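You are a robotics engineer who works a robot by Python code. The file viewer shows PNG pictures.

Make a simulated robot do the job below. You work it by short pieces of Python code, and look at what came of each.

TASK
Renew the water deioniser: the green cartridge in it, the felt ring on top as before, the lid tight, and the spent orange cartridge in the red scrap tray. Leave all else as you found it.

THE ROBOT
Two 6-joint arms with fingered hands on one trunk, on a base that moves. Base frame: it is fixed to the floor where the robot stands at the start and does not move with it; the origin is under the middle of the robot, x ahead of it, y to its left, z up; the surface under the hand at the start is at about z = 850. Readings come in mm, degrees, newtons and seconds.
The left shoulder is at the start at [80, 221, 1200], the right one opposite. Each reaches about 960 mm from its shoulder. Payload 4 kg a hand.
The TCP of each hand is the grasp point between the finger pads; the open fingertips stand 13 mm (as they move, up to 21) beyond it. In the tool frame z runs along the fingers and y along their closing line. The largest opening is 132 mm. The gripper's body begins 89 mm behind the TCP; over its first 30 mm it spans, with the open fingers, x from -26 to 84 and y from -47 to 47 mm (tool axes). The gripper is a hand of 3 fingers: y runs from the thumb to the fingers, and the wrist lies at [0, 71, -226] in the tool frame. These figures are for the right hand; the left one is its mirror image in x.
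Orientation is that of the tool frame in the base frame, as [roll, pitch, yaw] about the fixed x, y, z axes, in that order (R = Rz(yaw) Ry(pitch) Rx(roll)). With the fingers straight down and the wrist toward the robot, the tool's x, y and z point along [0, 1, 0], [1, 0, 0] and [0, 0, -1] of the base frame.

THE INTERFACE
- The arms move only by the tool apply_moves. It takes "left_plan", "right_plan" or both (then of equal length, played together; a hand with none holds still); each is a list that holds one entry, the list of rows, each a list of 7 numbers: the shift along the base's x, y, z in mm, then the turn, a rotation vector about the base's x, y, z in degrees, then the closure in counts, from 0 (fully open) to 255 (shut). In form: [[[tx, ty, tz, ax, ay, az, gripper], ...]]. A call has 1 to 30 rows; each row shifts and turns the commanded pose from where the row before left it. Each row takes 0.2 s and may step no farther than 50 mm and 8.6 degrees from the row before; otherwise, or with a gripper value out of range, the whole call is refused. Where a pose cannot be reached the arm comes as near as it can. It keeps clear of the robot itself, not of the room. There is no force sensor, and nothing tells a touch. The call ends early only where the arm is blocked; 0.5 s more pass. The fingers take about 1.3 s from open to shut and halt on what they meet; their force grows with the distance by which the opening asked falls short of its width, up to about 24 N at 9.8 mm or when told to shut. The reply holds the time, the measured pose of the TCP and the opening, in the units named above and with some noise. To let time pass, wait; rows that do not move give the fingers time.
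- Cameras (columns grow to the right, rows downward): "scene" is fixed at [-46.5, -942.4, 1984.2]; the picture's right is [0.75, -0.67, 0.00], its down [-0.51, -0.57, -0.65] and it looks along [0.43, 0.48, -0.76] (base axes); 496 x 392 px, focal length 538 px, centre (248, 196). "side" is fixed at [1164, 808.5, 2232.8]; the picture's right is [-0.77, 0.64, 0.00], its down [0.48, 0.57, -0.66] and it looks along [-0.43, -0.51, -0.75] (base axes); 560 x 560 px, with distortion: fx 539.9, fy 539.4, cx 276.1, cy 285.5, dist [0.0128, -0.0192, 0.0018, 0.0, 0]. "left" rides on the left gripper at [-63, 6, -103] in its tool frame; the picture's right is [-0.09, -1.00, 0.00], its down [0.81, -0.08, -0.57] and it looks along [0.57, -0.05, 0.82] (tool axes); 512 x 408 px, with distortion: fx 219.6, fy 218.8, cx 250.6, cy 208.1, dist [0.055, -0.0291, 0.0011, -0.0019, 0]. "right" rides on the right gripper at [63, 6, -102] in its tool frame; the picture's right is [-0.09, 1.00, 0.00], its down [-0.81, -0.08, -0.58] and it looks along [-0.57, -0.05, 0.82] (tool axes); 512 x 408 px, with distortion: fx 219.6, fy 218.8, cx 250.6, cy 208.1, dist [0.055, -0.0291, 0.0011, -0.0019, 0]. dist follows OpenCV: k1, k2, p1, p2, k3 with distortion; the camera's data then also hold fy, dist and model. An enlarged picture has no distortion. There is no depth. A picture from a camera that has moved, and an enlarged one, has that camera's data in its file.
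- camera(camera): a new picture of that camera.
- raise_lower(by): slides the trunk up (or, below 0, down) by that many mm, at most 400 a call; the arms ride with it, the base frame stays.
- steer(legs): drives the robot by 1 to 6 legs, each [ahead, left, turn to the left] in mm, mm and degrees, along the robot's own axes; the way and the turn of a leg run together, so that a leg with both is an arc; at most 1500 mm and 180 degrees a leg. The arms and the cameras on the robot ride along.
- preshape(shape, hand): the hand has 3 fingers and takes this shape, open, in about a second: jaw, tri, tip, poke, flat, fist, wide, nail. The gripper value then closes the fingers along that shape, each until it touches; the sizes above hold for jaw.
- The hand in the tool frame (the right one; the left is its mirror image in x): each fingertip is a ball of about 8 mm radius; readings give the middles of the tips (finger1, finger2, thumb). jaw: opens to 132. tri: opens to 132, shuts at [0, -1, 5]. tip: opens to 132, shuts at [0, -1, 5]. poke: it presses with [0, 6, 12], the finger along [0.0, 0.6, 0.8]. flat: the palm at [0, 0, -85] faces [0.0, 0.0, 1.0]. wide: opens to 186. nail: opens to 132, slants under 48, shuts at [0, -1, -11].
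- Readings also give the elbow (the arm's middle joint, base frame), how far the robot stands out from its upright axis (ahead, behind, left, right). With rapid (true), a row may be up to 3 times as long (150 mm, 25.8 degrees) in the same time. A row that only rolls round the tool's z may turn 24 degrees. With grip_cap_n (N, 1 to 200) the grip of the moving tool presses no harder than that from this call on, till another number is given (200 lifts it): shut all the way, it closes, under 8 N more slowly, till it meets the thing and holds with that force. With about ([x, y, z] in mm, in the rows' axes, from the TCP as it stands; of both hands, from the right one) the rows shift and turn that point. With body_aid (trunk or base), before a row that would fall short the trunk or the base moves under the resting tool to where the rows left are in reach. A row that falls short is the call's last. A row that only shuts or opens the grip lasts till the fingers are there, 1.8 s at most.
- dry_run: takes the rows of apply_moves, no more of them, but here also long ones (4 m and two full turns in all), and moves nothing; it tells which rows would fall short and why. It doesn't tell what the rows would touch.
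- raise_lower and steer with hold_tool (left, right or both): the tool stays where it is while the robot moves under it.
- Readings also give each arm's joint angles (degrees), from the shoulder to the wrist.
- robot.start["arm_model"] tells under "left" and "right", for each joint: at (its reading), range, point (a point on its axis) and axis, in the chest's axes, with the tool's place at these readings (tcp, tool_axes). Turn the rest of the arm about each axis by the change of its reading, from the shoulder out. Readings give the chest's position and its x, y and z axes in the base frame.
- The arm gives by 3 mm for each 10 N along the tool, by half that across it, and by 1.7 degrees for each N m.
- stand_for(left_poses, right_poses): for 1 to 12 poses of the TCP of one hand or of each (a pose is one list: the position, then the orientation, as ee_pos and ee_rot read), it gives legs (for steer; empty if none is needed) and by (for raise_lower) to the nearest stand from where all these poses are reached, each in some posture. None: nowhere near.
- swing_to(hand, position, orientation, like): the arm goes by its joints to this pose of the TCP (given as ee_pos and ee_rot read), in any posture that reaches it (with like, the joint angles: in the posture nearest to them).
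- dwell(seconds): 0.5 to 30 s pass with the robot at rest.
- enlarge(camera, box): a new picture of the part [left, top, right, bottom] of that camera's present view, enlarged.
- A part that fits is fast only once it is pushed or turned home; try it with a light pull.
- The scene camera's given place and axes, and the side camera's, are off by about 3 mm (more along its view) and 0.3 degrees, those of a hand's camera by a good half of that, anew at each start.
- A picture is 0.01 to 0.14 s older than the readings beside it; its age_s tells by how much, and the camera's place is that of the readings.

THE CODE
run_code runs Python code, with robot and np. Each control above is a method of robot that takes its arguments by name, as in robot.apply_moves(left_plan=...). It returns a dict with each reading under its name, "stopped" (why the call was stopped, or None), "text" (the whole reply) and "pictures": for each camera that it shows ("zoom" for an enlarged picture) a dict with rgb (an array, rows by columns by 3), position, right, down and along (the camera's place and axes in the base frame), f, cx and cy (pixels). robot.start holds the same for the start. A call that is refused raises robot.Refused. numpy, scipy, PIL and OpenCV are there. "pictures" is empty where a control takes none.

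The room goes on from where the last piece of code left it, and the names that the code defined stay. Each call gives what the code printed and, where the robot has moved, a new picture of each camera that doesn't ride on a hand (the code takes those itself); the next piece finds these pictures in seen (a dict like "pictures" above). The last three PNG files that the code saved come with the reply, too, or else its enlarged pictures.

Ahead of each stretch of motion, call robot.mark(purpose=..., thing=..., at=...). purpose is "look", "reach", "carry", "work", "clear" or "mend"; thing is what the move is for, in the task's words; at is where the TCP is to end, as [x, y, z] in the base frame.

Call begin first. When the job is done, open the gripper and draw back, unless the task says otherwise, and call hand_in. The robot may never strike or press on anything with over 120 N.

Request:
begin()

```text
The code runs in /workdir/runs/start0.
time: 0.0
left_ee_pos: [531.4, 684.5, 770.1]
left_ee_rot: [159.2, -20.3, 93.6]
left_opening: 131.9
left_shape: jaw
left_fingertips: [[-11.7, 74.5, 5.2], [11.9, 74.6, 4.9], [0.4, -75.5, 4.0]]
left_joint angles: [40.9, 35.4, 0.0, 73.4, -29.2, -110.2, -43.8]
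left_elbow: [265.6, 382.7, 916.6]
right_ee_pos: [94.8, -881.8, 1248.4]
right_ee_rot: [-179.9, -0.1, 90.0]
right_opening: 131.9
right_shape: jaw
right_fingertips: [[11.8, 73.5, 5.3], [-12.0, 73.8, 4.4], [-0.4, -74.6, 3.9]]
right_joint angles: [82.8, 109.1, 0.0, 6.8, 135.8, 114.2, 77.7]
right_elbow: [123.8, -561.8, 1358.6]
trunk travel left (down, up): [-453.0, 387.0]
robot x, y, heading: [2.4, -1.5, 0.1]
stands out: [616.0, 290.0, 704.0, 931.0]
chest position: [1.8, -0.6, 1200.2]
chest axes: [[1.0, 0.0, -0.0018], [0.0, 1.0, 0.0009], [0.0018, -0.0009, 1.0]]
at 0 s; pictures: scene, side
```

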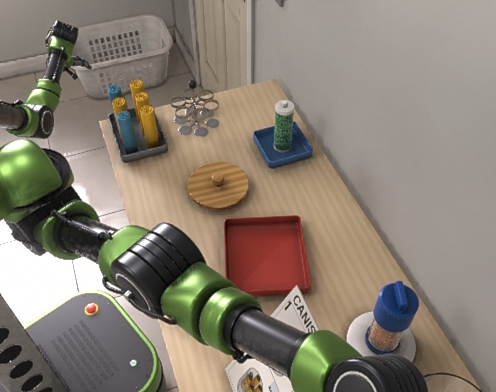

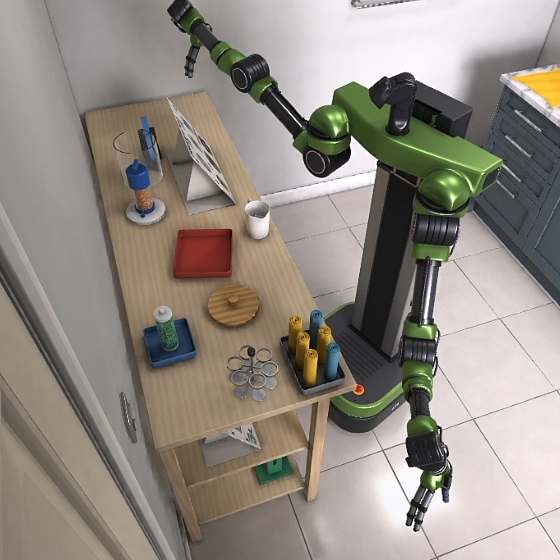

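```python
from PIL import Image
import cv2
print(robot.start.keys())
print(robot.start['arm_model'])
def save(p,name):
    Image.fromarray(np.asarray(p['rgb']).astype(np.uint8)).save(name)
Z={}
def enl(cam,box,name):
    r=robot.enlarge(camera=cam,box=box)
    p=r['pictures']['zoom']
    Z[name]=p
    save(p,name+'.png')
    print(name,{k:(v if k!='rgb' else v.shape) for k,v in p.items()})
    return p
enl('side',[100,130,200,230],'a1')
enl('scene',[330,270,450,390],'a2')
enl('side',[130,80,270,220],'a3')
```

```text
dict_keys(['stopped', 'text', 'time', 'left_ee_pos', 'left_ee_rot', 'left_opening', 'left_shape', 'left_fingertips', 'left_joint angles', 'left_elbow', 'right_ee_pos', 'right_ee_rot', 'right_opening', 'right_shape', 'right_fingertips', 'right_joint angles', 'right_elbow', 'trunk travel left (down, up)', 'robot x, y, heading', 'stands out', 'chest position', 'chest axes', 'pictures', 'arm_model'])
{'left': {'at': [40.93, 35.42, 0.0, 73.44, -29.17, -110.21, -43.76], 'range': [[-107.0, 107.0], [-66.0, 124.0], [0.0, 0.0], [2.0, 147.0], [-164.0, 164.0], [-115.0, 115.0], [-172.0, 172.0]], 'point': [[77.7, 222.0, 103.7], [77.9, 221.9, 0.1], [127.3, 264.6, -91.6], [265.9, 384.3, -283.3], [353.5, 460.2, -283.8], [519.6, 604.4, -208.4], [495.5, 625.7, -270.6]], 'axis': [[-0.0018, 0.0009, 1.0], [0.6551, -0.7555, 0.0019], [0.0, 0.0, 0.0], [0.6551, -0.7555, 0.0019], [-0.7144, -0.6202, -0.324], [0.6919, -0.5569, -0.4594], [0.3449, -0.3041, 0.888]], 'slides': [False, False, False, False, False, False, False], 'tcp': [529.4, 686.5, -429.9], 'tool_axes': [[-0.0611, 0.9368, 0.3445], [0.9392, -0.0629, 0.3375], [0.3379, 0.3442, -0.876]]}, 'right': {'at': [82.81, 109.13, 0.0, 6.85, 135.75, 114.24, 77.68], 'range': [[-107.0, 107.0], [-66.0, 124.0], [0.0, 0.0], [2.0, 147.0], [-164.0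, 164.0], [-115.0, 115.0], [-172.0, 172.0]], 'point': [[77.7, -219.6, 104.1], [77.9, -219.7, 0.5], [91.1, -325.1, 37.5], [120.4, -558.7, 159.6], [134.7, -672.8, 173.6], [160.7, -880.2, 275.7], [115.9, -880.0, 221.9]], 'axis': [[0.0018, -0.0009, -1.0], [-0.9921, -0.1252, -0.0017], [0.0, 0.0, 0.0], [-0.9921, -0.1252, -0.0017], [0.1117, -0.8915, 0.439], [0.7501, -0.2141, -0.6257], [-0.6402, 0.002, -0.7682]], 'slides': [False, False, False, False, False, False, False], 'tcp': [90.8, -879.8, 49.8], 'tool_axes': [[0.0018, 1.0, 0.001], [1.0, -0.0019, 0.0033], [0.0033, 0.001, -1.0]]}}
a1 {'position': array([1164. ,  808.5, 2232.8]), 'right': array([-0.7652,  0.6438,  0.    ]), 'down': array([ 0.4823,  0.5732, -0.6624]), 'along': array([-0.4265, -0.5069, -0.7491]), 'f': 3018.8, 'cx': 984.7, 'cy': 870.7, 'age_s': 0.024, 'rgb': (560, 560, 3)}
a2 {'position': array([ -46.5, -942.4, 1984.2]), 'right': array([ 0.7463, -0.6656,  0.    ]), 'down': array([-0.508 , -0.5696, -0.6462]), 'along': array([ 0.4301,  0.4822, -0.7632]), 'f': 1759.1, 'cx': -215.9, 'cy': -241.7, 'age_s': 0.027, 'rgb': (392, 496, 3)}
a3 {'position': array([1164. ,  808.5, 2232.8]), 'right': array([-0.7652,  0.6438,  0.    ]), 'down': array([ 0.4823,  0.5732, -0.6624]), 'along': array([-0.4265, -0.5069, -0.7491]), 'f': 2156.2, 'cx': 583.7, 'cy': 821.8, 'age_s': 0.024, 'rgb': (560, 560, 3)}
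at 0 s; pictures: a1.png, a2.png, a3.png
```

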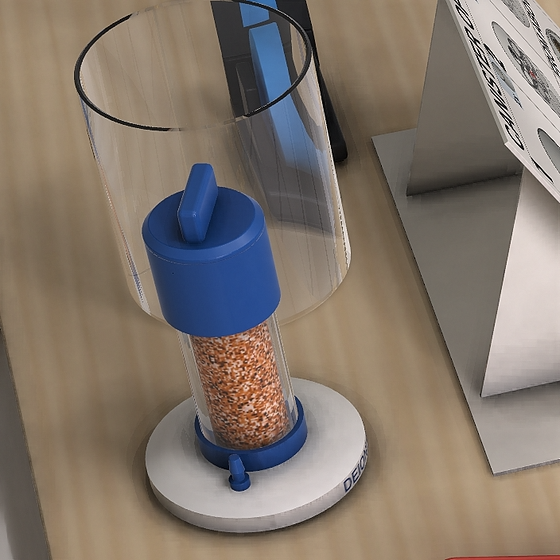

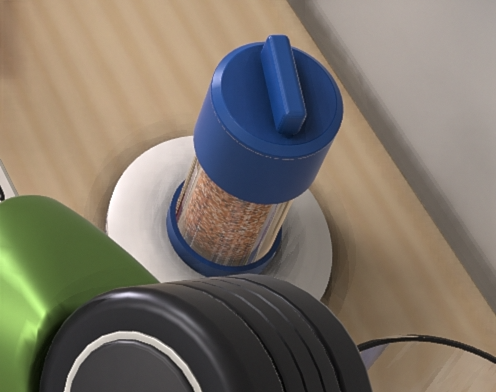

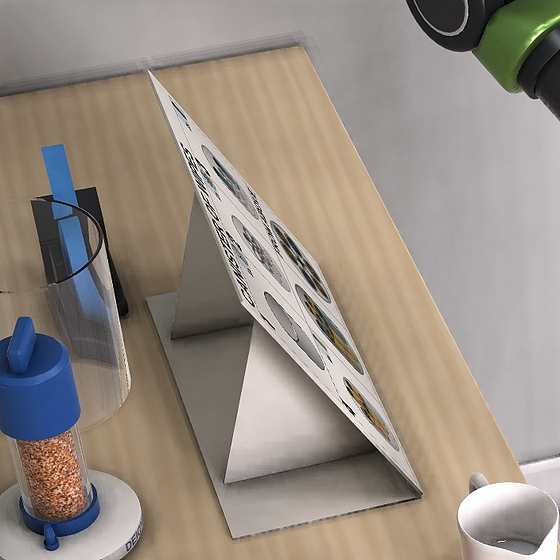

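```python
enl('side',[130,290,215,375],'b1')
enl('scene',[240,90,330,175],'b2')
enl('scene',[210,275,340,392],'b3')
```

```text
b1 {'position': array([1164. ,  808.5, 2232.8]), 'right': array([-0.7652,  0.6438,  0.    ]), 'down': array([ 0.4823,  0.5732, -0.6624]), 'along': array([-0.4265, -0.5069, -0.7491]), 'f': 3554.9, 'cx': 961.5, 'cy': -29.3, 'age_s': 0.024, 'rgb': (560, 560, 3)}
b2 {'position': array([ -46.5, -942.4, 1984.2]), 'right': array([ 0.7463, -0.6656,  0.    ]), 'down': array([-0.508 , -0.5696, -0.6462]), 'along': array([ 0.4301,  0.4822, -0.7632]), 'f': 2483.5, 'cx': 77.4, 'cy': 488.8, 'age_s': 0.027, 'rgb': (392, 496, 3)}
b3 {'position': array([ -46.5, -942.4, 1984.2]), 'right': array([ 0.7463, -0.6656,  0.    ]), 'down': array([-0.508 , -0.5696, -0.6462]), 'along': array([ 0.4301,  0.4822, -0.7632]), 'f': 1804.2, 'cx': 157.5, 'cy': -264.7, 'age_s': 0.027, 'rgb': (392, 496, 3)}
at 0 s; pictures: b1.png, b2.png, b3.png
```

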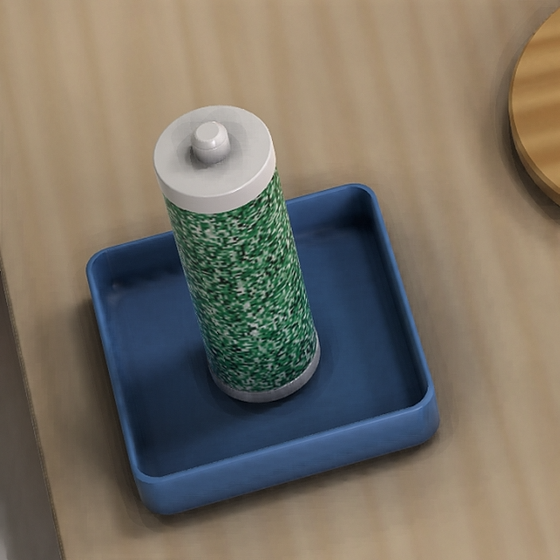

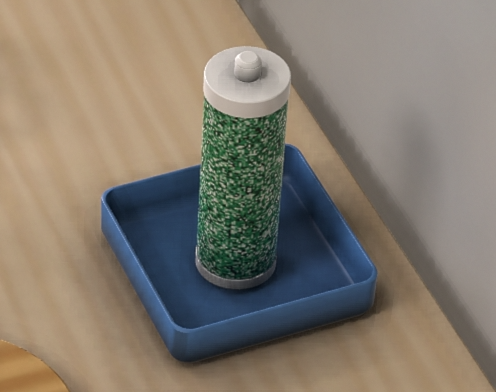

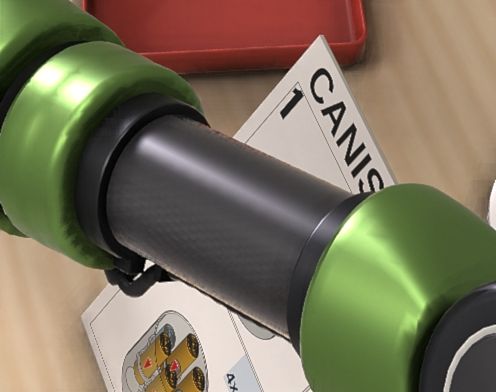

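```python
enl('side',[160,190,290,330],'c1')
enl('side',[190,400,310,500],'c2')
enl('side',[210,295,360,410],'c3')
```

```text
c1 {'position': array([1164. ,  808.5, 2232.8]), 'right': array([-0.7652,  0.6438,  0.    ]), 'down': array([ 0.4823,  0.5732, -0.6624]), 'along': array([-0.4265, -0.5069, -0.7491]), 'f': 2157.5, 'cx': 484.1, 'cy': 382.1, 'age_s': 0.024, 'rgb': (560, 560, 3)}
c2 {'position': array([1164. ,  808.5, 2232.8]), 'right': array([-0.7652,  0.6438,  0.    ]), 'down': array([ 0.4823,  0.5732, -0.6624]), 'along': array([-0.4265, -0.5069, -0.7491]), 'f': 2524.2, 'cx': 401.8, 'cy': -487.6, 'age_s': 0.024, 'rgb': (560, 560, 3)}
c3 {'position': array([1164. ,  808.5, 2232.8]), 'right': array([-0.7652,  0.6438,  0.    ]), 'down': array([ 0.4823,  0.5732, -0.6624]), 'along': array([-0.4265, -0.5069, -0.7491]), 'f': 2015.8, 'cx': 246.6, 'cy': 30.0, 'age_s': 0.024, 'rgb': (560, 560, 3)}
at 0 s; pictures: c1.png, c2.png, c3.png
```

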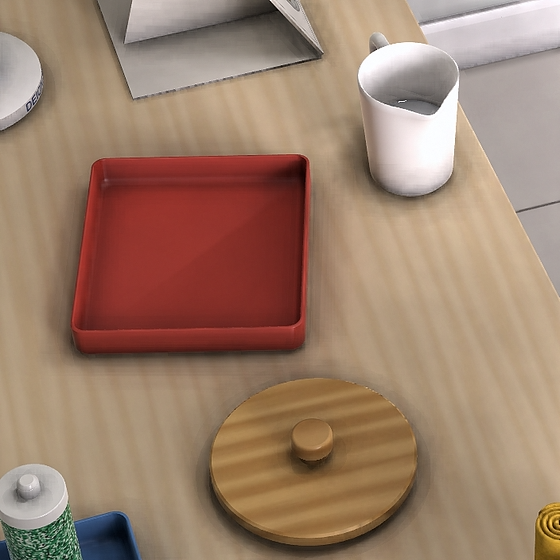

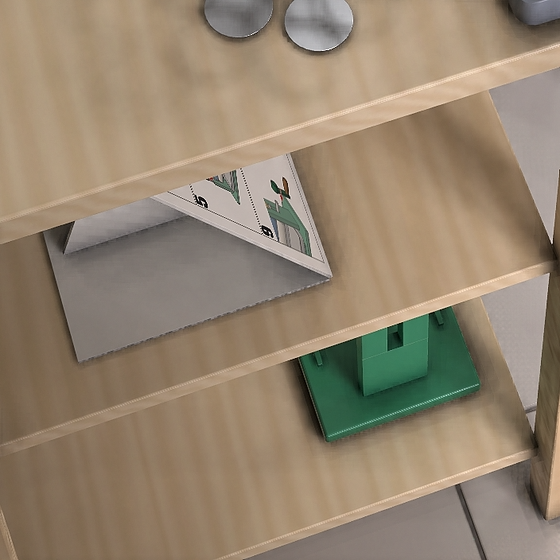

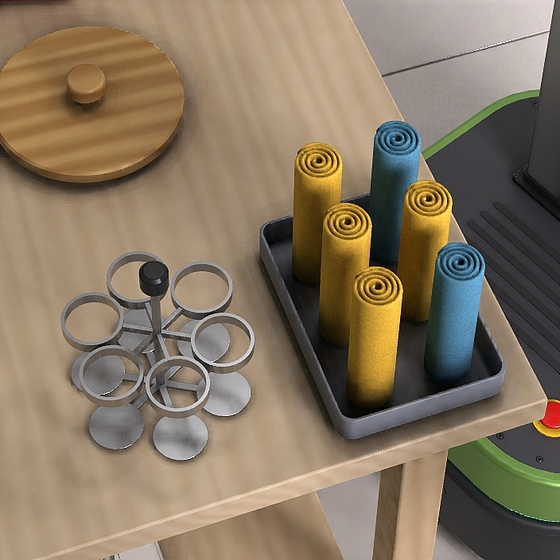

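```python
def ray(p,u,v):
    if 'dist' in p and p.get('dist') is not None:
        K=np.array([[p['f'],0,p['cx']],[0,p.get('fy',p['f']),p['cy']],[0,0,1.]])
        x,y=cv2.undistortPoints(np.array([[[u,v]]],float),K,np.array(p['dist'],float))[0,0]
    else:
        x=(u-p['cx'])/p['f'];y=(v-p['cy'])/p['f']
    d=np.array(p['right'])*x+np.array(p['down'])*y+np.array(p['along'])
    return np.array(p['position'],float),d/np.linalg.norm(d)
def tri(*obs):
    A=np.zeros((3,3));b=np.zeros(3);rs=[]
    for p,u,v in obs:
        o,d=ray(p,u,v);M=np.eye(3)-np.outer(d,d);A+=M;b+=M@o;rs.append((o,M))
    X=np.linalg.solve(A,b)
    return X.round(1),[round(float(np.linalg.norm(M@(X-o))),1) for o,M in rs]
def onz(p,u,v,z):
    o,d=ray(p,u,v);return (o+d*(z-o[2])/d[2]).round(1)
def proj(p,X):
    X=np.atleast_2d(np.array(X,float))-np.array(p['position'])
    c=np.stack([X@np.array(p['right']),X@np.array(p['down']),X@np.array(p['along'])],1)
    if 'dist' in p and p.get('dist') is not None:
        K=np.array([[p['f'],0,p['cx']],[0,p.get('fy',p['f']),p['cy']],[0,0,1.]])
        return cv2.projectPoints(c,np.zeros(3),np.zeros(3),K,np.array(p['dist'],float))[0][:,0]
    return np.stack([p['f']*c[:,0]/c[:,2]+p['cx'],p['f']*c[:,1]/c[:,2]+p['cy']],1)
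print('green nip',tri((Z['b1'],209,133),(Z['b2'],247,59)))
print('green top',tri((Z['b1'],214,151),(Z['b2'],247,73)))
print('lid top',tri((Z['a1'],203,224),(Z['a2'],277,96)))
print('fin top',tri((Z['a1'],196,193),(Z['a2'],286,77)))
print('base',tri((Z['a1'],257,447),(Z['a2'],219,238)))
S=robot.start['pictures']
print({k:v for k,v in S['side'].items() if k!='rgb'})
for n,(a,b) in dict(r1=((97,160),(306,292)),r2=((306,157),(226,296)),r3=((299,323),(226,219)),r4=((76,329),(301,217))).items():
    print(n,tri((Z['c1'],*a),(S['scene'],*b)))
print('blue',tri((Z['b1'],92,257),(Z['b2'],374,277)),tri((Z['b1'],366,188),(Z['b2'],180,329)),tri((Z['b1'],430,403),(Z['b2'],104,193)))
print('table',[onz(S['side'],*q,850) for q in [(86,112),(207,92),(355,385),(161,445)]])
print('table scene',[onz(S['scene'],*q,850) for q in [(99,122),(274,80)]])
print('knob',tri((Z['c1'],312,434),(S['scene'],218,177)))
enl('side',[115,150,175,230],'d1')
enl('scene',[360,275,435,345],'d2')
enl('side',[105,105,175,195],'d3')
```

```text
green nip (array([ 789.9, -151.4, 1023.3]), [3.1, 3.1])
green top (array([ 790.5, -150.9, 1011.7]), [3.7, 3.7])
lid top (array([ 520.2, -744.8, 1051. ]), [3.2, 3.2])
fin top (array([ 519.8, -745.4, 1074.6]), [3.2, 3.2])
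base (array([ 519. , -746.5,  861.7]), [3.7, 3.7])
{'position': array([1164. ,  808.5, 2232.8]), 'right': array([-0.7652,  0.6438,  0.    ]), 'down': array([ 0.4823,  0.5732, -0.6624]), 'along': array([-0.4265, -0.5069, -0.7491]), 'f': 539.9, 'cx': 276.1, 'cy': 285.5, 'fy': 539.4, 'dist': array([ 0.0128, -0.0192,  0.0018,  0.    ,  0.    ]), 'model': 'radial', 'age_s': 0.024}
r1 (array([ 486.1, -552. ,  872.4]), [1.3, 1.3])
r2 (array([ 337. , -433.2,  871.5]), [1.3, 1.3])
r3 (array([ 476.4, -263. ,  881.2]), [5.1, 5.1])
r4 (array([ 626. , -385.4,  877.7]), [7.0, 7.0])
blue (array([ 828.2, -236.8,  879.2]), [3.3, 3.3]) (array([ 706. , -188.1,  879.1]), [3.9, 3.9]) (array([753.4, -65.3, 878.1]), [4.2, 4.2])
table [array([  357.7, -1559.8,   850. ]), array([ -192.7, -1341.5,   850. ]), array([450.6, 320.5, 850. ]), array([985.9, 113.1, 850. ])]
table scene [array([447. , 309.9, 850. ]), array([999.7,  98.7, 850. ])]
knob (array([ 548.3, -146.3,  894.5]), [4.1, 4.1])
d1 {'position': array([1164. ,  808.5, 2232.8]), 'right': array([-0.7652,  0.6438,  0.    ]), 'down': array([ 0.4823,  0.5732, -0.6624]), 'along': array([-0.4265, -0.5069, -0.7491]), 'f': 3773.4, 'cx': 1195.6, 'cy': 948.3, 'age_s': 0.024, 'rgb': (560, 560, 3)}
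d2 {'position': array([ -46.5, -942.4, 1984.2]), 'right': array([ 0.7463, -0.6656,  0.    ]), 'down': array([-0.508 , -0.5696, -0.6462]), 'along': array([ 0.4301,  0.4822, -0.7632]), 'f': 3015.6, 'cx': -589.2, 'cy': -442.4, 'age_s': 0.027, 'rgb': (392, 496, 3)}
d3 {'position': array([1164. ,  808.5, 2232.8]), 'right': array([-0.7652,  0.6438,  0.    ]), 'down': array([ 0.4823,  0.5732, -0.6624]), 'along': array([-0.4265, -0.5069, -0.7491]), 'f': 3354.1, 'cx': 1125.0, 'cy': 1122.9, 'age_s': 0.024, 'rgb': (560, 560, 3)}
at 0 s; pictures: d1.png, d2.png, d3.png
```

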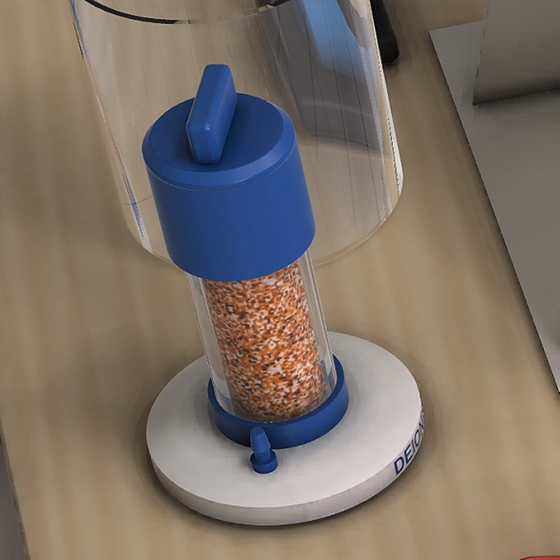

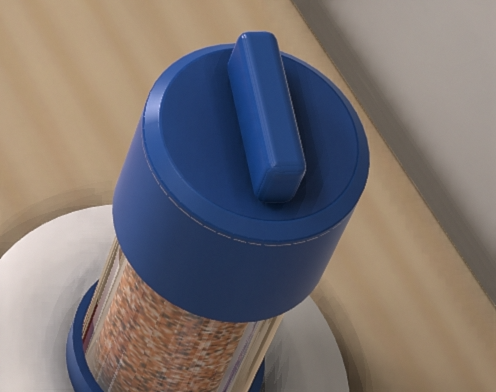

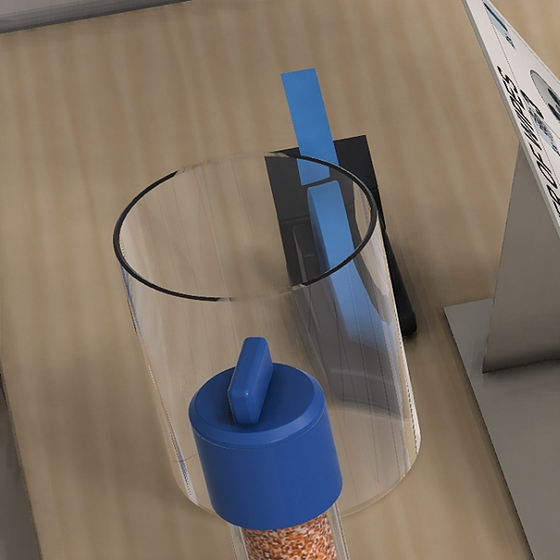

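```python
def circ(c,r,n=72):
    t=np.linspace(0,2*np.pi,n+1)
    return np.stack([c[0]+r*np.cos(t),c[1]+r*np.sin(t),np.full_like(t,c[2])],1)
def overlay(p,curves,name,scale=2,crop=None):
    im=np.ascontiguousarray(np.asarray(p['rgb']).astype(np.uint8))
    im=cv2.resize(im,None,fx=scale,fy=scale,interpolation=cv2.INTER_CUBIC)
    cols=[(255,0,0),(0,255,0),(255,255,0),(255,0,255),(0,255,255)]
    for i,c in enumerate(curves):
        q=(proj(p,c)+0.5)*scale-0.5
        if len(q)==1: cv2.circle(im,tuple(np.round(q[0]).astype(int)),3,cols[i%5],1,cv2.LINE_AA)
        else: cv2.polylines(im,[np.round(q*16).astype(np.int32)],False,cols[i%5],1,cv2.LINE_AA,4)
    if crop is not None:
        im=im[int(crop[1]*scale):int(crop[3]*scale),int(crop[0]*scale):int(crop[2]*scale)]
    Image.fromarray(im).save(name)
def fitcirc(p,pts,z):
    P=np.array([onz(p,u,v,z)[:2] for u,v in pts])
    A=np.c_[2*P,np.ones(len(P))];s=np.linalg.lstsq(A,(P**2).sum(1),rcond=None)[0]
    r=np.sqrt(s[2]+s[0]**2+s[1]**2)
    return s[:2].round(1),round(r,1),(np.linalg.norm(P-s[:2],axis=1)-r).round(1)
for z in (1000,1025,1050,1075):
    print('can rim side',z,fitcirc(Z['d3'],[(114,240),(175,172),(272,153),(377,210),(291,287),(215,300),(140,280)],z))
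    print('   scene',fitcirc(Z['a2'],[(362,346),(400,338),(440,340),(470,348),(495,360)],z))
print('can bottom',fitcirc(Z['d3'],[(182,493),(205,515),(345,517),(390,497),(420,455)],852))
print('base side',fitcirc(Z['d1'],[(147,430),(165,475),(250,508),(340,495),(405,445),(420,405),(395,355),(335,332),(200,358)],864))
print('base scene',fitcirc(Z['a2'],[(107,228),(130,168),(192,136),(320,198),(332,250),(320,298),(120,258)],864))
print('sign near top',tri((Z['a3'],242,305),(Z['b3'],322,36)))
print('sign near bottom',tri((Z['a3'],422,494),(Z['b3'],82,316)))
print('sign base',[onz(Z['a3'],*q,851) for q in [(232,539),(422,497),(146,297)]])
print('sign far top',onz(Z['a3'],149,69,1060))
print('jug',fitcirc(Z['c1'],[(371,175),(390,192),(415,196),(440,188),(453,170)],851))
for z in (930,945,960): print(z,fitcirc(Z['c1'],[(358,78),(375,52),(410,42),(445,53),(459,78),(380,103)],z))
c=(520,-745.5)
cs=[circ((*c,1051),32),circ((*c,1047),36),circ((*c,988),36),circ((*c,864),68),circ((*c,876),35)]
overlay(Z['d1'],cs,'o1.png');overlay(Z['a2'],cs,'o2.png')
c=(790,-151.2)
cs=[circ((*c,1011),23),circ((*c,1000),23),circ((*c,854),23),circ((*c,1023),6)]
overlay(Z['b2'],cs,'o3.png')
```

```text
can rim side 1000 (array([ 398.3, -980.3]), np.float64(82.5), array([ 0.2, -0.4, -0.5,  1.4, -2.1,  0.8,  0.6]))
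   scene (array([ 431.4, -946.4]), np.float64(83.2), array([ 0.1, -0.2, -0. ,  0.3, -0.2]))
can rim side 1025 (array([ 413.8, -944. ]), np.float64(80.8), array([ 0.2, -0.4, -0.4,  1.3, -2.1,  0.8,  0.5]))
   scene (array([ 419.1, -946.3]), np.float64(81.3), array([ 0.1, -0.2, -0. ,  0.3, -0.2]))
can rim side 1050 (array([ 429.3, -907.7]), np.float64(79.2), array([ 0.3, -0.4, -0.4,  1.3, -2. ,  0.7,  0.5]))
   scene (array([ 407.1, -946.2]), np.float64(79.1), array([ 0.1, -0.2,  0. ,  0.2, -0.1]))
can rim side 1075 (array([ 444.9, -871.4]), np.float64(77.5), array([ 0.2, -0.4, -0.4,  1.3, -2. ,  0.7,  0.6]))
   scene (array([ 394.5, -946.5]), np.float64(77.4), array([ 0.1, -0.2,  0. ,  0.2, -0.1]))
can bottom (array([ 415.4, -939.1]), np.float64(82.4), array([-0.6,  1. , -1.5,  1.3, -0.2]))
base side (array([ 517.8, -742.5]), np.float64(75.0), array([-0.3, -0.2,  0.2,  1.2, -1.1, -0.6,  0.7,  0.3, -0. ]))
base scene (array([ 525.2, -747.5]), np.float64(74.6), array([ 2.6, -0.8, -1.1,  2. , -0.8, -0.6, -1.4]))
sign near top (array([ 365.8, -613.1, 1110.2]), [3.0, 3.0])
sign near bottom (array([ 225.1, -560.1,  853.1]), [3.1, 3.1])
sign base [array([ 402.5, -625.2,  851. ]), array([ 223.9, -556.7,  851. ]), array([  250.7, -1018.1,   851. ])]
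sign far top [  166.1 -1086.7  1060. ]
jug (array([ 256.1, -376.1]), np.float64(39.1), array([ 0.1, -0.3,  0.2,  0. , -0.1]))
930 (array([ 232.2, -407.2]), np.float64(46.4), array([ 0.3, -0.5,  0.8, -0.7,  0.3, -0.1]))
945 (array([ 242.9, -393.2]), np.float64(45.9), array([ 0.3, -0.5,  0.8, -0.7,  0.3, -0.1]))
960 (array([ 253.7, -379.2]), np.float64(45.3), array([ 0.2, -0.6,  0.8, -0.7,  0.3, -0.1]))
at 0 s; pictures: o1.png, o2.png, o3.png
```

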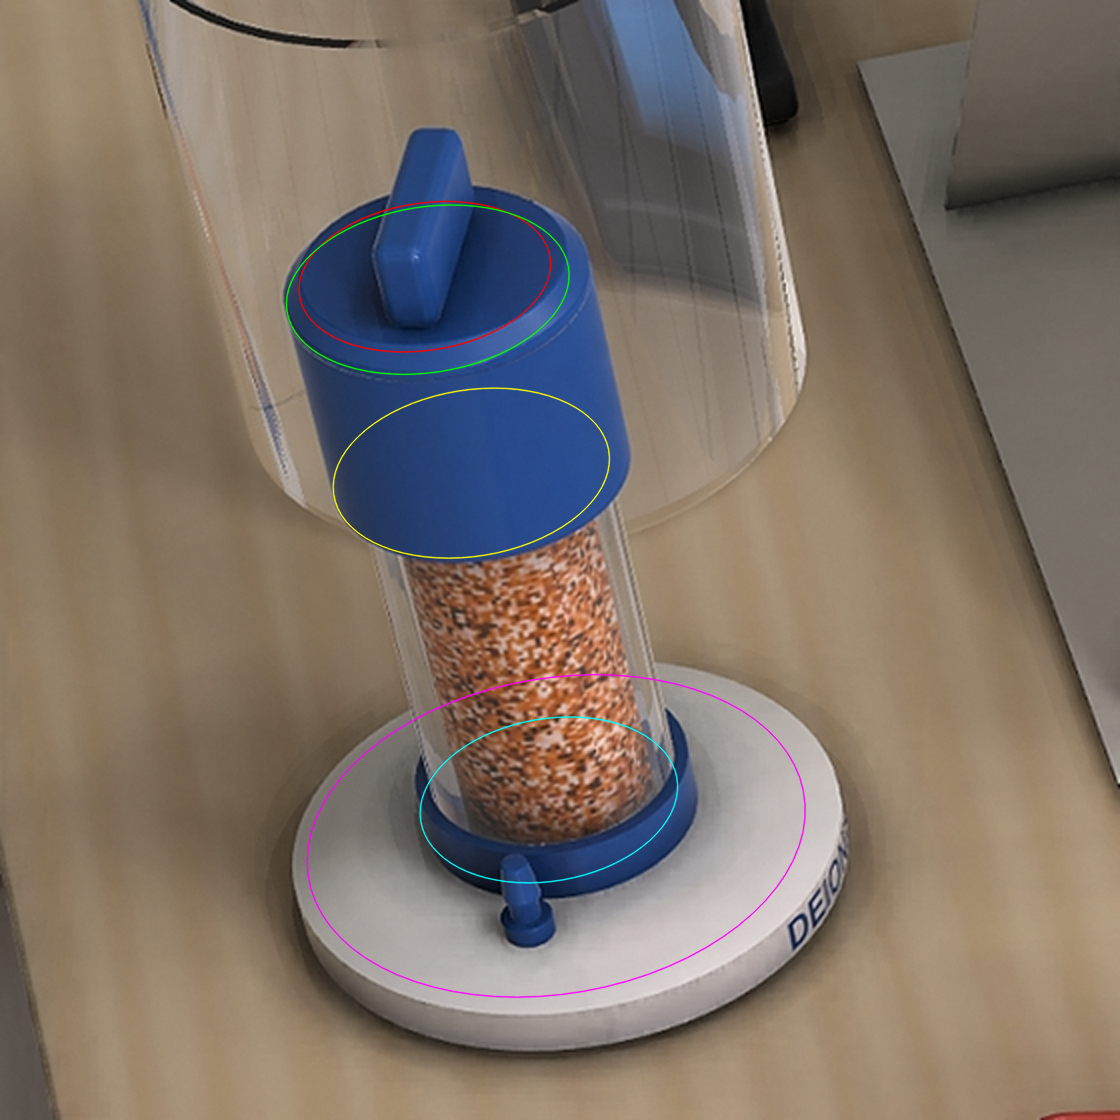

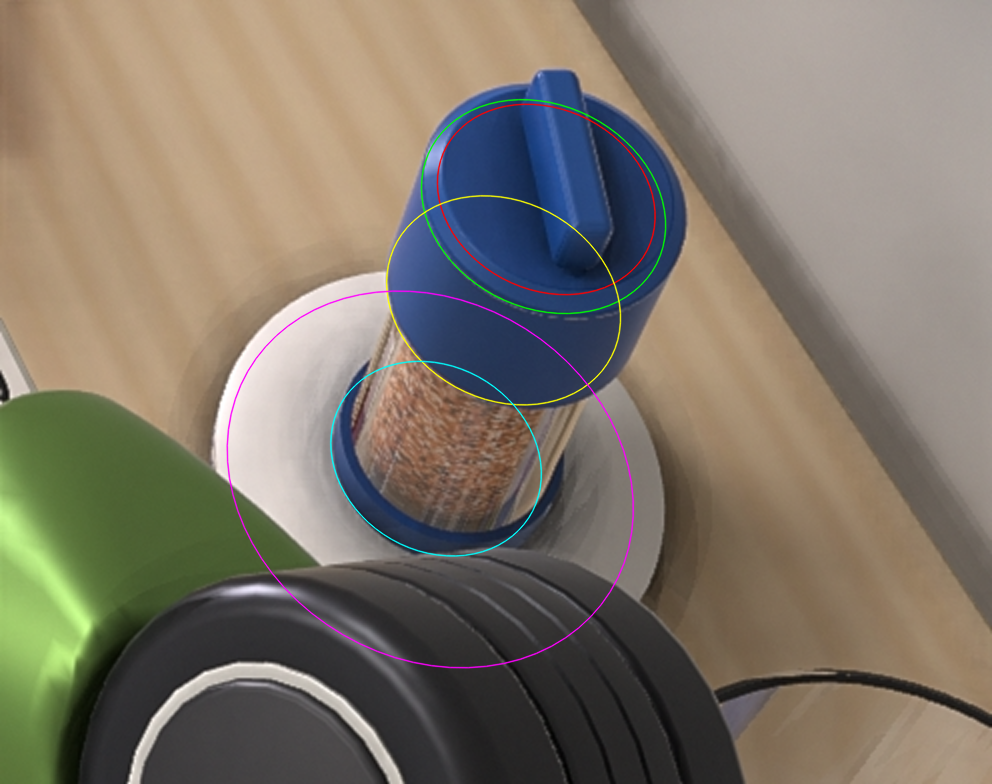

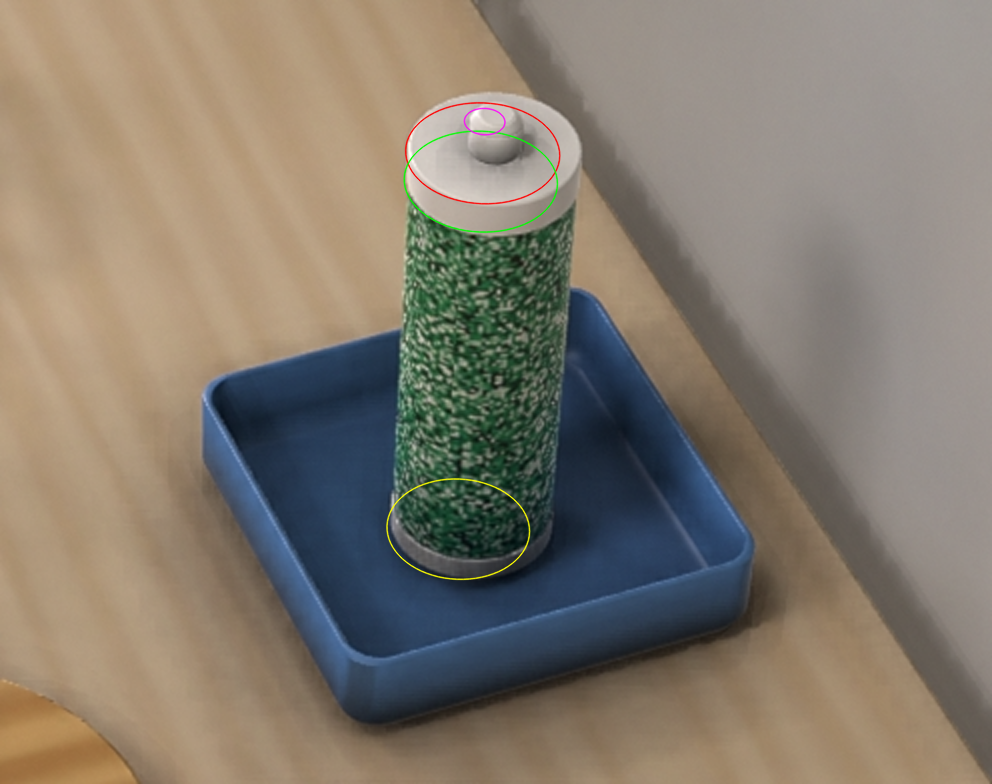

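```python
from scipy.spatial.transform import Rotation as Rot
from scipy.optimize import least_squares
AM=robot.start['arm_model']
def rodr(a,t):
    a=np.array(a,float);n=np.linalg.norm(a)
    if n<1e-6: return np.eye(3)
    a=a/n;K=np.array([[0,-a[2],a[1]],[a[2],0,-a[0]],[-a[1],a[0],0]])
    return np.eye(3)+np.sin(t)*K+(1-np.cos(t))*K@K
def fk_c(h,q):
    m=AM[h];R=np.eye(3);t=np.zeros(3);pts=[];axs=[]
    for i in range(7):
        p=np.array(m['point'][i]);pts.append(R@p+t);axs.append(R@np.array(m['axis'][i]))
        Ri=rodr(m['axis'][i],np.radians(q[i]-m['at'][i]))
        t=R@(p-Ri@p)+t;R=R@Ri
    return R@np.array(m['tcp'])+t,R@np.array(m['tool_axes']).T,np.array(pts),np.array(axs)
IDX=[0,1,3,4,5,6]
def ik_c(h,P,R,q0,it=60):
    q=np.array(q0,float);rg=np.array(AM[h]['range'])
    for k in range(it):
        p,Rr,pts,axs=fk_c(h,q)
        e=np.r_[P-p,200*Rot.from_matrix(R@Rr.T).as_rotvec()]
        if np.linalg.norm(e)<0.05: break
        J=np.array([np.r_[np.cross(axs[i],p-pts[i]),200*axs[i]] for i in IDX]).T
        dq=J.T@np.linalg.solve(J@J.T+25*np.eye(6),e)
        dq=np.degrees(dq);s=np.abs(dq).max()
        if s>20: dq*=20/s
        q[IDX]+=dq;q=np.clip(q,rg[:,0],rg[:,1])
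    return q,np.linalg.norm(e)
def Rz(d): return rodr([0,0,1],np.radians(d))
def Ry(d): return rodr([0,1,0],np.radians(d))
def Rx(d): return rodr([1,0,0],np.radians(d))
def eul(R): return Rot.from_matrix(R).as_euler('xyz',degrees=True)
def mat(e): return Rot.from_euler('xyz',e,degrees=True).as_matrix()
def ik(h,P,R,st,q0):
    # st=(x,y,heading,chest z)
    C=Rz(st[2]);return ik_c(h,C.T@(np.array(P,float)-[st[0],st[1],st[3]]),C.T@R,q0)
def fk(h,q,st):
    C=Rz(st[2]);o=np.array([st[0],st[1],st[3]]);p,R,pts,axs=fk_c(h,q)
    return C@p+o,C@R,pts@C.T+o,axs@C.T
rng=np.random.default_rng(0)
def ik_all(h,P,R,st,n=14):
    rg=np.array(AM[h]['range']);out=[]
    for k in range(n):
        q0=rg[:,0]+(rg[:,1]-rg[:,0])*rng.random(7);q0[0]*=0.4;q0[1]=40;q0[3]=60
        q,e=ik(h,P,R,st,q0)
        if e<0.5 and not any(np.abs(q-o).max()<2 for o in out): out.append(q)
    return out
TH=-21.2
U=Rz(TH)[:,0];V=Rz(TH)[:,1]
def T2B(u,v,z): return U*u+V*v+np.array([0,0,z])
def B2T(P): P=np.array(P,float);return np.stack([P@U,P@V,P[...,2]],-1)
def down(w):
    # fingers down; w = heading (table frame) from wrist to the TCP
    y=-(Rz(TH+w)[:,0]);z=np.array([0,0,-1.]);return np.stack([np.cross(y,z),y,z],1)
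for h in ('left','right'):
    p,R,pts,axs=fk_c(h,[0,0,0,0,0,0,0]);print(h,p.round(),'\n',R.round(2),'\n',pts.round(),'\n',axs.round(2))
D=np.array([520,-745,0.]);print(B2T(D),B2T([790,-151,0]),B2T([481,-408,0]),B2T([366,-613,1110]),B2T(onz(Z['a3'],149,69,1110)),B2T([255,-377,960]),B2T([548,-146,894]))
for cz in (1200,1350,1500):
  for vv in (-250,-400):
    st=(*T2B(-10,vv,0)[:2],TH,cz);print('stand',vv,cz)
    for w in range(-180,180,45):
        print('  ',w,[q.round().astype(int).tolist() for q in ik_all('right',[520,-745,1030],down(w),st,8)])
```

```text
left [ 170.  221. -935.] 
 [[-0.    0.76  0.64]
 [ 1.    0.   -0.  ]
 [-0.    0.64 -0.76]] 
 [[  78.  222.  104.]
 [  78.  222.    0.]
 [  78.  222. -112.]
 [ 116.  222. -375.]
 [  79.  221. -484.]
 [  79.  221. -717.]
 [  79.  221. -787.]] 
 [[-0.  0.  1.]
 [-0. -1.  0.]
 [ 0.  0.  0.]
 [-0. -1.  0.]
 [-0.  0.  1.]
 [ 0. -1.  0.]
 [-0.  0.  1.]]
right [ 171. -221. -935.] 
 [[-0.    0.76  0.64]
 [ 1.    0.   -0.  ]
 [-0.    0.64 -0.76]] 
 [[  78. -220.  104.]
 [  78. -220.    0.]
 [  78. -220. -112.]
 [ 117. -220. -374.]
 [  79. -220. -484.]
 [  79. -220. -717.]
 [  79. -221. -787.]] 
 [[ 0. -0. -1.]
 [ 0. -1.  0.]
 [ 0.  0.  0.]
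 [ 0. -1.  0.]
 [ 0. -0. -1.]
 [ 0. -1.  0.]
 [ 0. -0. -1.]]
[ 754.21868134 -506.53645546    0.        ] [791.14111304 144.90251638   0.        ] [ 595.99057298 -206.44669269    0.        ] [ 562.90637271 -439.1598975  1110.        ] [ 558.24089998 -862.38962632 1110.        ] [ 374.07503223 -259.27180769  960.        ] [563.7106303   62.05098943 894.        ]
stand -250 1200
   -180 []
   -135 []
   -90 [[-3, 72, 0, 46, -44, -113, -108], [-3, 72, 0, 46, 136, 113, 72]]
   -45 [[-1, 63, 0, 67, -28, -99, -146]]
   0 []
   45 [[8, 64, 0, 65, -149, 101, -39], [8, 64, 0, 65, 31, -101, 141]]
   90 []
   135 []
stand -400 1200
   -180 []
   -135 []
   -90 [[-15, 80, 0, 30, -43, -115, -92], [-15, 80, 0, 30, 137, 115, 88]]
   -45 [[-14, 66, 0, 60, -34, -101, -135], [-14, 66, 0, 60, 146, 101, 45]]
   0 []
   45 [[-6, 63, 0, 66, 24, -96, 151], [-6, 63, 0, 66, -156, 96, -29]]
   90 [[-4, 73, 0, 46, 43, -109, 112], [-4, 73, 0, 46, -137, 109, -68]]
   135 []
stand -250 1350
   -180 []
   -135 []
   -90 [[-3, 61, 0, 44, -41, -103, -98], [-3, 61, 0, 44, 139, 103, 82]]
   -45 [[-1, 50, 0, 66, -28, -86, -139]]
   0 []
   45 [[8, 51, 0, 64, 31, -88, 134], [8, 51, 0, 64, -149, 88, -46]]
   90 [[9, 63, 0, 39, 41, -105, 92], [9, 63, 0, 39, -139, 105, -88]]
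   135 []
stand -400 1350
   -180 []
   -135 []
   -90 [[-15, 71, 0, 25, -40, -104, -82], [-15, 71, 0, 25, 140, 104, 98]]
   -45 [[-14, 54, 0, 58, 146, 89, 53], [-14, 54, 0, 58, -34, -89, -127]]
   0 [[-10, 48, 0, 69, -7, -78, -171]]
   45 [[-6, 51, 0, 65, -156, 83, -35], [-6, 51, 0, 65, 24, -83, 145]]
   90 [[-4, 61, 0, 44, 41, -99, 102], [-4, 61, 0, 43, -139, 99, -78]]
   135 []
stand -250 1500
   -180 []
   -135 []
   -90 []
   -45 [[-1, 45, 0, 50, -30, -68, -129], [-1, 45, 0, 50, 150, 68, 51]]
   0 []
   45 [[8, 46, 0, 47, 33, -70, 123], [8, 46, 0, 47, -147, 70, -57]]
   90 []
   135 []
stand -400 1500
   -180 []
   -135 []
   -90 []
   -45 [[-14, 51, 0, 39, -36, -71, -114], [-14, 51, 0, 39, 144, 71, 66]]
   0 [[-10, 43, 0, 55, -8, -58, -168]]
   45 [[-6, 46, 0, 49, -153, 64, -45], [-6, 46, 0, 49, 27, -64, 135]]
   90 []
   135 []
at 0 s; pictures: none, as the robot has not moved
```

```python
enl('side',[300,290,440,440],'e1')
enl('scene',[10,270,190,392],'e2')
enl('side',[385,400,475,540],'e3')
```

```text
e1 {'position': array([1164. ,  808.5, 2232.8]), 'right': array([-0.7652,  0.6438,  0.    ]), 'down': array([ 0.4823,  0.5732, -0.6624]), 'along': array([-0.4265, -0.5069, -0.7491]), 'f': 2018.0, 'cx': -70.8, 'cy': -16.6, 'age_s': 0.024, 'rgb': (560, 560, 3)}
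e2 {'position': array([ -46.5, -942.4, 1984.2]), 'right': array([ 0.7463, -0.6656,  0.    ]), 'down': array([-0.508 , -0.5696, -0.6462]), 'along': array([ 0.4301,  0.4822, -0.7632]), 'f': 1483.9, 'cx': 655.8, 'cy': -148.1, 'age_s': 0.027, 'rgb': (392, 496, 3)}
e3 {'position': array([1164. ,  808.5, 2232.8]), 'right': array([-0.7652,  0.6438,  0.    ]), 'down': array([ 0.4823,  0.5732, -0.6624]), 'along': array([-0.4265, -0.5069, -0.7491]), 'f': 2169.0, 'cx': -336.7, 'cy': -458.8, 'age_s': 0.024, 'rgb': (560, 560, 3)}
at 0 s; pictures: e1.png, e2.png, e3.png
```

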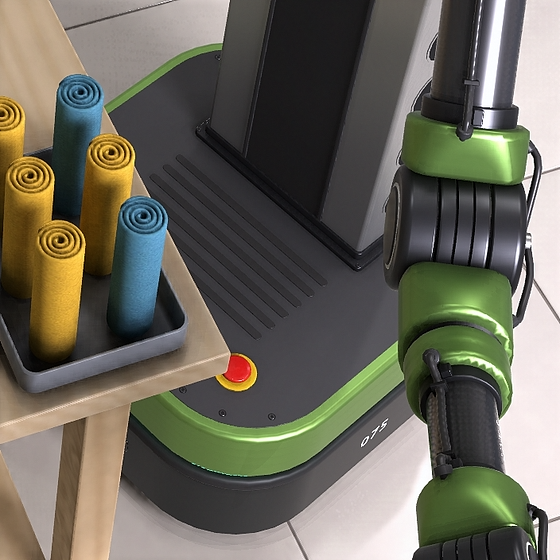

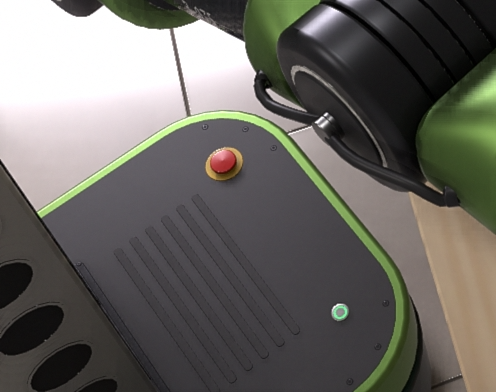

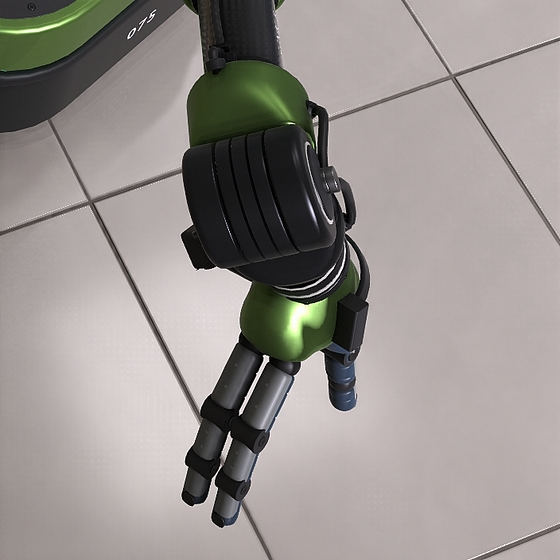

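```python
print('estop',tri((Z['e1'],236,368),(Z['e2'],223,160)))
for z in (290,):
    print([onz(Z['e2'],*q,z)[:2].tolist() for q in [(40,211),(180,119),(230,110),(275,125),(330,190),(388,258),(410,300),(400,370)]])
    print([onz(Z['e1'],*q,z)[:2].tolist() for q in [(130,405),(190,440),(250,447),(310,430),(400,350),(110,97),(190,48)]])
print('floor',[onz(Z['e1'],*q,15)[:2].tolist() for q in [(125,480),(180,520),(240,535),(290,520),(400,430)]])
print('leg',B2T(onz(S['side'],318,497,0)),B2T(onz(S['side'],309,502,0)),B2T(onz(S['side'],304,492,0)))
print('wall',[B2T(onz(S['scene'],*q,850)).round() for q in [(278,80),(496,362)]])
def stand(u,v,h,cz): 
    p=T2B(u,v,0);return (p[0],p[1],TH+h,cz)
def wrange(st,P,sgn,h='right'):
    sols=[q for q in ik_all(h,P,down(sgn*50),st,10) if q[5]<0]
    if not sols: return None
    res=[]
    for d in (-3,3):
        q=sols[0];w=sgn*50
        while abs(w)<400:
            q2,e=ik(h,P,down(w+d),st,q)
            if e>0.5 or q2[3]<8: break
            q=q2;w+=d
        res.append(w)
    return res
for (u,v,h) in [(-10,-300,0),(30,-300,0),(60,-300,0),(0,-300,15),(0,-400,15)]:
    for cz in (1300,1380,1450):
        st=stand(u,v,h,cz)
        print(u,v,h,cz,wrange(st,[520,-745,1030],1),wrange(st,[520,-745,1030],-1))
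```

```text
estop (array([154.4, 131.5, 263.2]), [5.4, 5.4])
[[-51.2, 200.9], [144.9, 200.1], [200.4, 168.5], [232.2, 110.4], [233.6, -14.7], [235.4, -137.8], [224.1, -199.1], [166.1, -260.4]]
[[284.2, 101.2], [264.4, 173.1], [221.3, 220.3], [157.2, 247.7], [7.8, 244.1], [8.0, -221.6], [-122.2, -213.8]]
floor [[235.0, 70.8], [221.1, 150.6], [180.4, 209.9], [121.1, 234.7], [-69.8, 239.4]]
leg [365.60207467 455.00360767   0.        ] [407.69843585 461.78567042   0.        ] [412.56273111 417.44383203   0.        ]
wall [array([909., 449., 850.]), array([ 976., -632.,  850.])]
-10 -300 0 1300 [11, 116] [-113, -8]
-10 -300 0 1380 [11, 107] [-104, -8]
-10 -300 0 1450 [8, 95] [-92, -8]
30 -300 0 1300 [11, 89] [-86, -11]
30 -300 0 1380 [11, 104] [-101, -8]
30 -300 0 1450 [11, 131] [-128, -8]
60 -300 0 1300 [14, 80] [-77, -11]
60 -300 0 1380 [11, 95] [-92, -8]
60 -300 0 1450 [11, 110] [-107, -8]
0 -300 15 1300 [11, 80] [-83, -11]
0 -300 15 1380 [8, 92] [-95, -11]
0 -300 15 1450 [8, 110] [-110, -11]
0 -400 15 1300 [20, 89] [-74, -2]
0 -400 15 1380 [17, 104] [-89, -2]
0 -400 15 1450 [17, 122] [-104, -2]
at 0 s; pictures: none, as the robot has not moved
```

```python
def side(hd,pitch):
    # left hand from the side, camera below; hd heading in table frame
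    z=Rz(TH+hd)@np.array([np.cos(np.radians(pitch)),0,-np.sin(np.radians(pitch))])
    y=Rz(TH+hd)@np.array([0,-1.,0]);return np.stack([np.cross(y,z),y,z],1)
G=np.array([790,-151,0.])
def wr2(st,P,w0,q0):
    q,e=ik('right',P,down(w0),st,q0)
    if e>0.5: return None
    res=[];qs=q;mx6=0;mn4=99
    for d in (-4,4):
        q=qs;w=w0
        while abs(w)<400:
            q2,e=ik('right',P,down(w+d),st,q)
            if e>0.5: break
            q=q2;w+=d;mx6=max(mx6,abs(q[5]));mn4=min(mn4,q[3])
        res.append(w)
    return res,round(mx6),round(mn4)
for (u,v,h) in [(60,-390,0),(85,-390,0),(85,-340,0),(70,-390,8),(70,-440,8),(100,-390,0)]:
    for cz in (1400,1450,1480,1510,1540):
        st=stand(u,v,h,cz)
        r=wr2(st,[520,-745,1025],55,[0,50,0,50,33,-70,123])
        l=[]
        for hd,pt in ((-70,20),(-60,25),(-60,32)):
            s=ik_all('left',[520,-745,935],side(hd,pt),st,5)
            l.append([q.round().astype(int).tolist() for q in s if q[5]<0][:1])
        print(u,v,h,cz,r,l)
```

```text
60 -390 0 1400 ([19, 111], 115, 60) [[[-19, 20, 0, 68, 34, -16, -139]], [[-23, 18, 0, 75, -16, -22, -90]], [[-24, 19, 0, 76, -16, -31, -94]]]
60 -390 0 1450 ([19, 123], 115, 48) [[[-19, 22, 0, 56, 67, -10, -172]], [[-23, 19, 0, 64, -26, -14, -79]], []]
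60 -390 0 1480 ([19, 139], 115, 32) [[[-19, 25, 0, 47, 108, -9, 146]], [[-23, 21, 0, 56, -44, -9, -61]], [[-24, 21, 0, 60, -29, -17, -81]]]
60 -390 0 1510 ([19, 139], 107, 17) [[[-19, 29, 0, 33, 142, -15, 111]], [[-23, 23, 0, 47, -97, -6, -8]], [[-24, 23, 0, 51, -43, -12, -66]]]
60 -390 0 1540 ([19, 127], 99, 12) [[], [[-23, 28, 0, 33, -149, -12, 45]], [[-24, 27, 0, 40, -82, -8, -26]]]
85 -390 0 1400 ([19, 103], 114, 72) [[[-20, 16, 0, 74, 28, -17, -132]], [[-25, 14, 0, 80, -18, -24, -88]], [[-26, 16, 0, 82, -18, -33, -93]]]
85 -390 0 1450 ([19, 115], 115, 62) [[[-20, 17, 0, 63, 53, -10, -158]], [[-25, 15, 0, 70, -27, -16, -78]], [[-26, 16, 0, 73, -23, -25, -87]]]
85 -390 0 1480 ([19, 123], 115, 55) [[], [], [[-26, 17, 0, 66, -29, -20, -80]]]
85 -390 0 1510 ([19, 131], 114, 46) [[[-20, 23, 0, 45, 132, -11, 122]], [[-25, 18, 0, 55, -74, -7, -31]], [[-26, 19, 0, 58, -40, -15, -69]]]
85 -390 0 1540 ([19, 155], 111, 18) [[[-20, 29, 0, 28, 155, -19, 98]], [[-25, 22, 0, 44, -127, -9, 23]], [[-26, 21, 0, 49, -63, -11, -45]]]
85 -340 0 1400 ([15, 95], 113, 75) [[[-25, 19, 0, 69, 12, -14, -115]], [[-30, 18, 0, 74, -30, -25, -75]], [[-31, 19, 0, 76, -26, -33, -83]]]
85 -340 0 1450 ([15, 107], 114, 66) [[[-25, 21, 0, 58, 34, -5, -138]], [[-30, 19, 0, 64, -44, -17, -59]], [[-31, 20, 0, 66, -34, -26, -74]]]
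85 -340 0 1480 ([15, 115], 115, 59) [[[-25, 24, 0, 49, 131, -4, 125]], [[-30, 21, 0, 56, -62, -14, -41]], []]
85 -340 0 1510 ([15, 123], 114, 50) [[], [[-30, 23, 0, 47, -92, -12, -11]], [[-31, 24, 0, 51, -57, -17, -50]]]
85 -340 0 1540 ([15, 163], 115, 17) [[], [[-30, 29, 0, 32, -128, -15, 27]], [[-31, 27, 0, 39, -84, -14, -22]]]
70 -390 8 1400 ([19, 99], 114, 78) [[[-27, 24, 0, 62, 39, -14, -143]], [[-31, 22, 0, 68, -17, -20, -88]], [[-32, 23, 0, 70, -17, -29, -93]]]
70 -390 8 1450 ([19, 107], 113, 70) [[[-27, 27, 0, 48, 85, -9, 170]], [[-31, 24, 0, 57, -31, -11, -74]], [[-32, 25, 0, 60, -24, -20, -85]]]
70 -390 8 1480 ([19, 115], 114, 64) [[[-27, 31, 0, 36, 129, -11, 125]], [[-31, 26, 0, 48, -61, -7, -44]], []]
70 -390 8 1510 ([19, 123], 114, 56) [[], [[-31, 30, 0, 36, -130, -8, 26]], [[-32, 29, 0, 42, -58, -10, -51]]]
70 -390 8 1540 ([19, 135], 114, 45) [[], [], [[-32, 36, 0, 24, -125, -10, 17]]]
70 -440 8 1400 ([23, 107], 115, 74) [[[-22, 22, 0, 66, 48, -19, -153]], [[-26, 19, 0, 73, -2, -21, -104]], [[-27, 20, 0, 75, -7, -29, -104]]]
70 -440 8 1450 ([23, 115], 114, 66) [[], [[-26, 20, 0, 63, -4, -12, -102]], [[-27, 21, 0, 65, -10, -21, -101]]]
70 -440 8 1480 ([23, 123], 114, 59) [[[-22, 27, 0, 43, 106, -15, 146]], [[-26, 22, 0, 55, -9, -6, -97]], [[-27, 22, 0, 58, -14, -15, -97]]]
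70 -440 8 1510 ([23, 131], 114, 51) [[[-22, 33, 0, 26, 135, -20, 116]], [], [[-27, 25, 0, 49, -24, -9, -87]]]
70 -440 8 1540 ([23, 175], 115, 12) [[], [], [[-27, 28, 0, 37, -92, -3, -19]]]
100 -390 0 1400 ([19, 99], 113, 77) [[[-20, 13, 0, 77, 25, -18, -129]], [[-25, 12, 0, 83, -19, -25, -87]], [[-26, 13, 0, 85, -18, -34, -92]]]
100 -390 0 1450 ([19, 111], 115, 69) [[[-20, 15, 0, 67, 46, -10, -151]], [[-25, 12, 0, 73, -28, -17, -77]], [[-26, 14, 0, 76, -24, -26, -86]]]
100 -390 0 1480 ([19, 115], 113, 64) [[], [[-25, 14, 0, 67, -40, -12, -65]], [[-26, 15, 0, 69, -29, -21, -80]]]
100 -390 0 1510 ([19, 127], 115, 54) [[[-20, 19, 0, 50, 126, -9, 128]], [[-25, 16, 0, 59, -67, -9, -37]], [[-26, 16, 0, 62, -39, -16, -70]]]
100 -390 0 1540 ([19, 139], 114, 43) [[[-20, 24, 0, 37, 152, -16, 102]], [], [[-26, 18, 0, 54, -58, -12, -50]]]
at 0 s; pictures: none, as the robot has not moved
```

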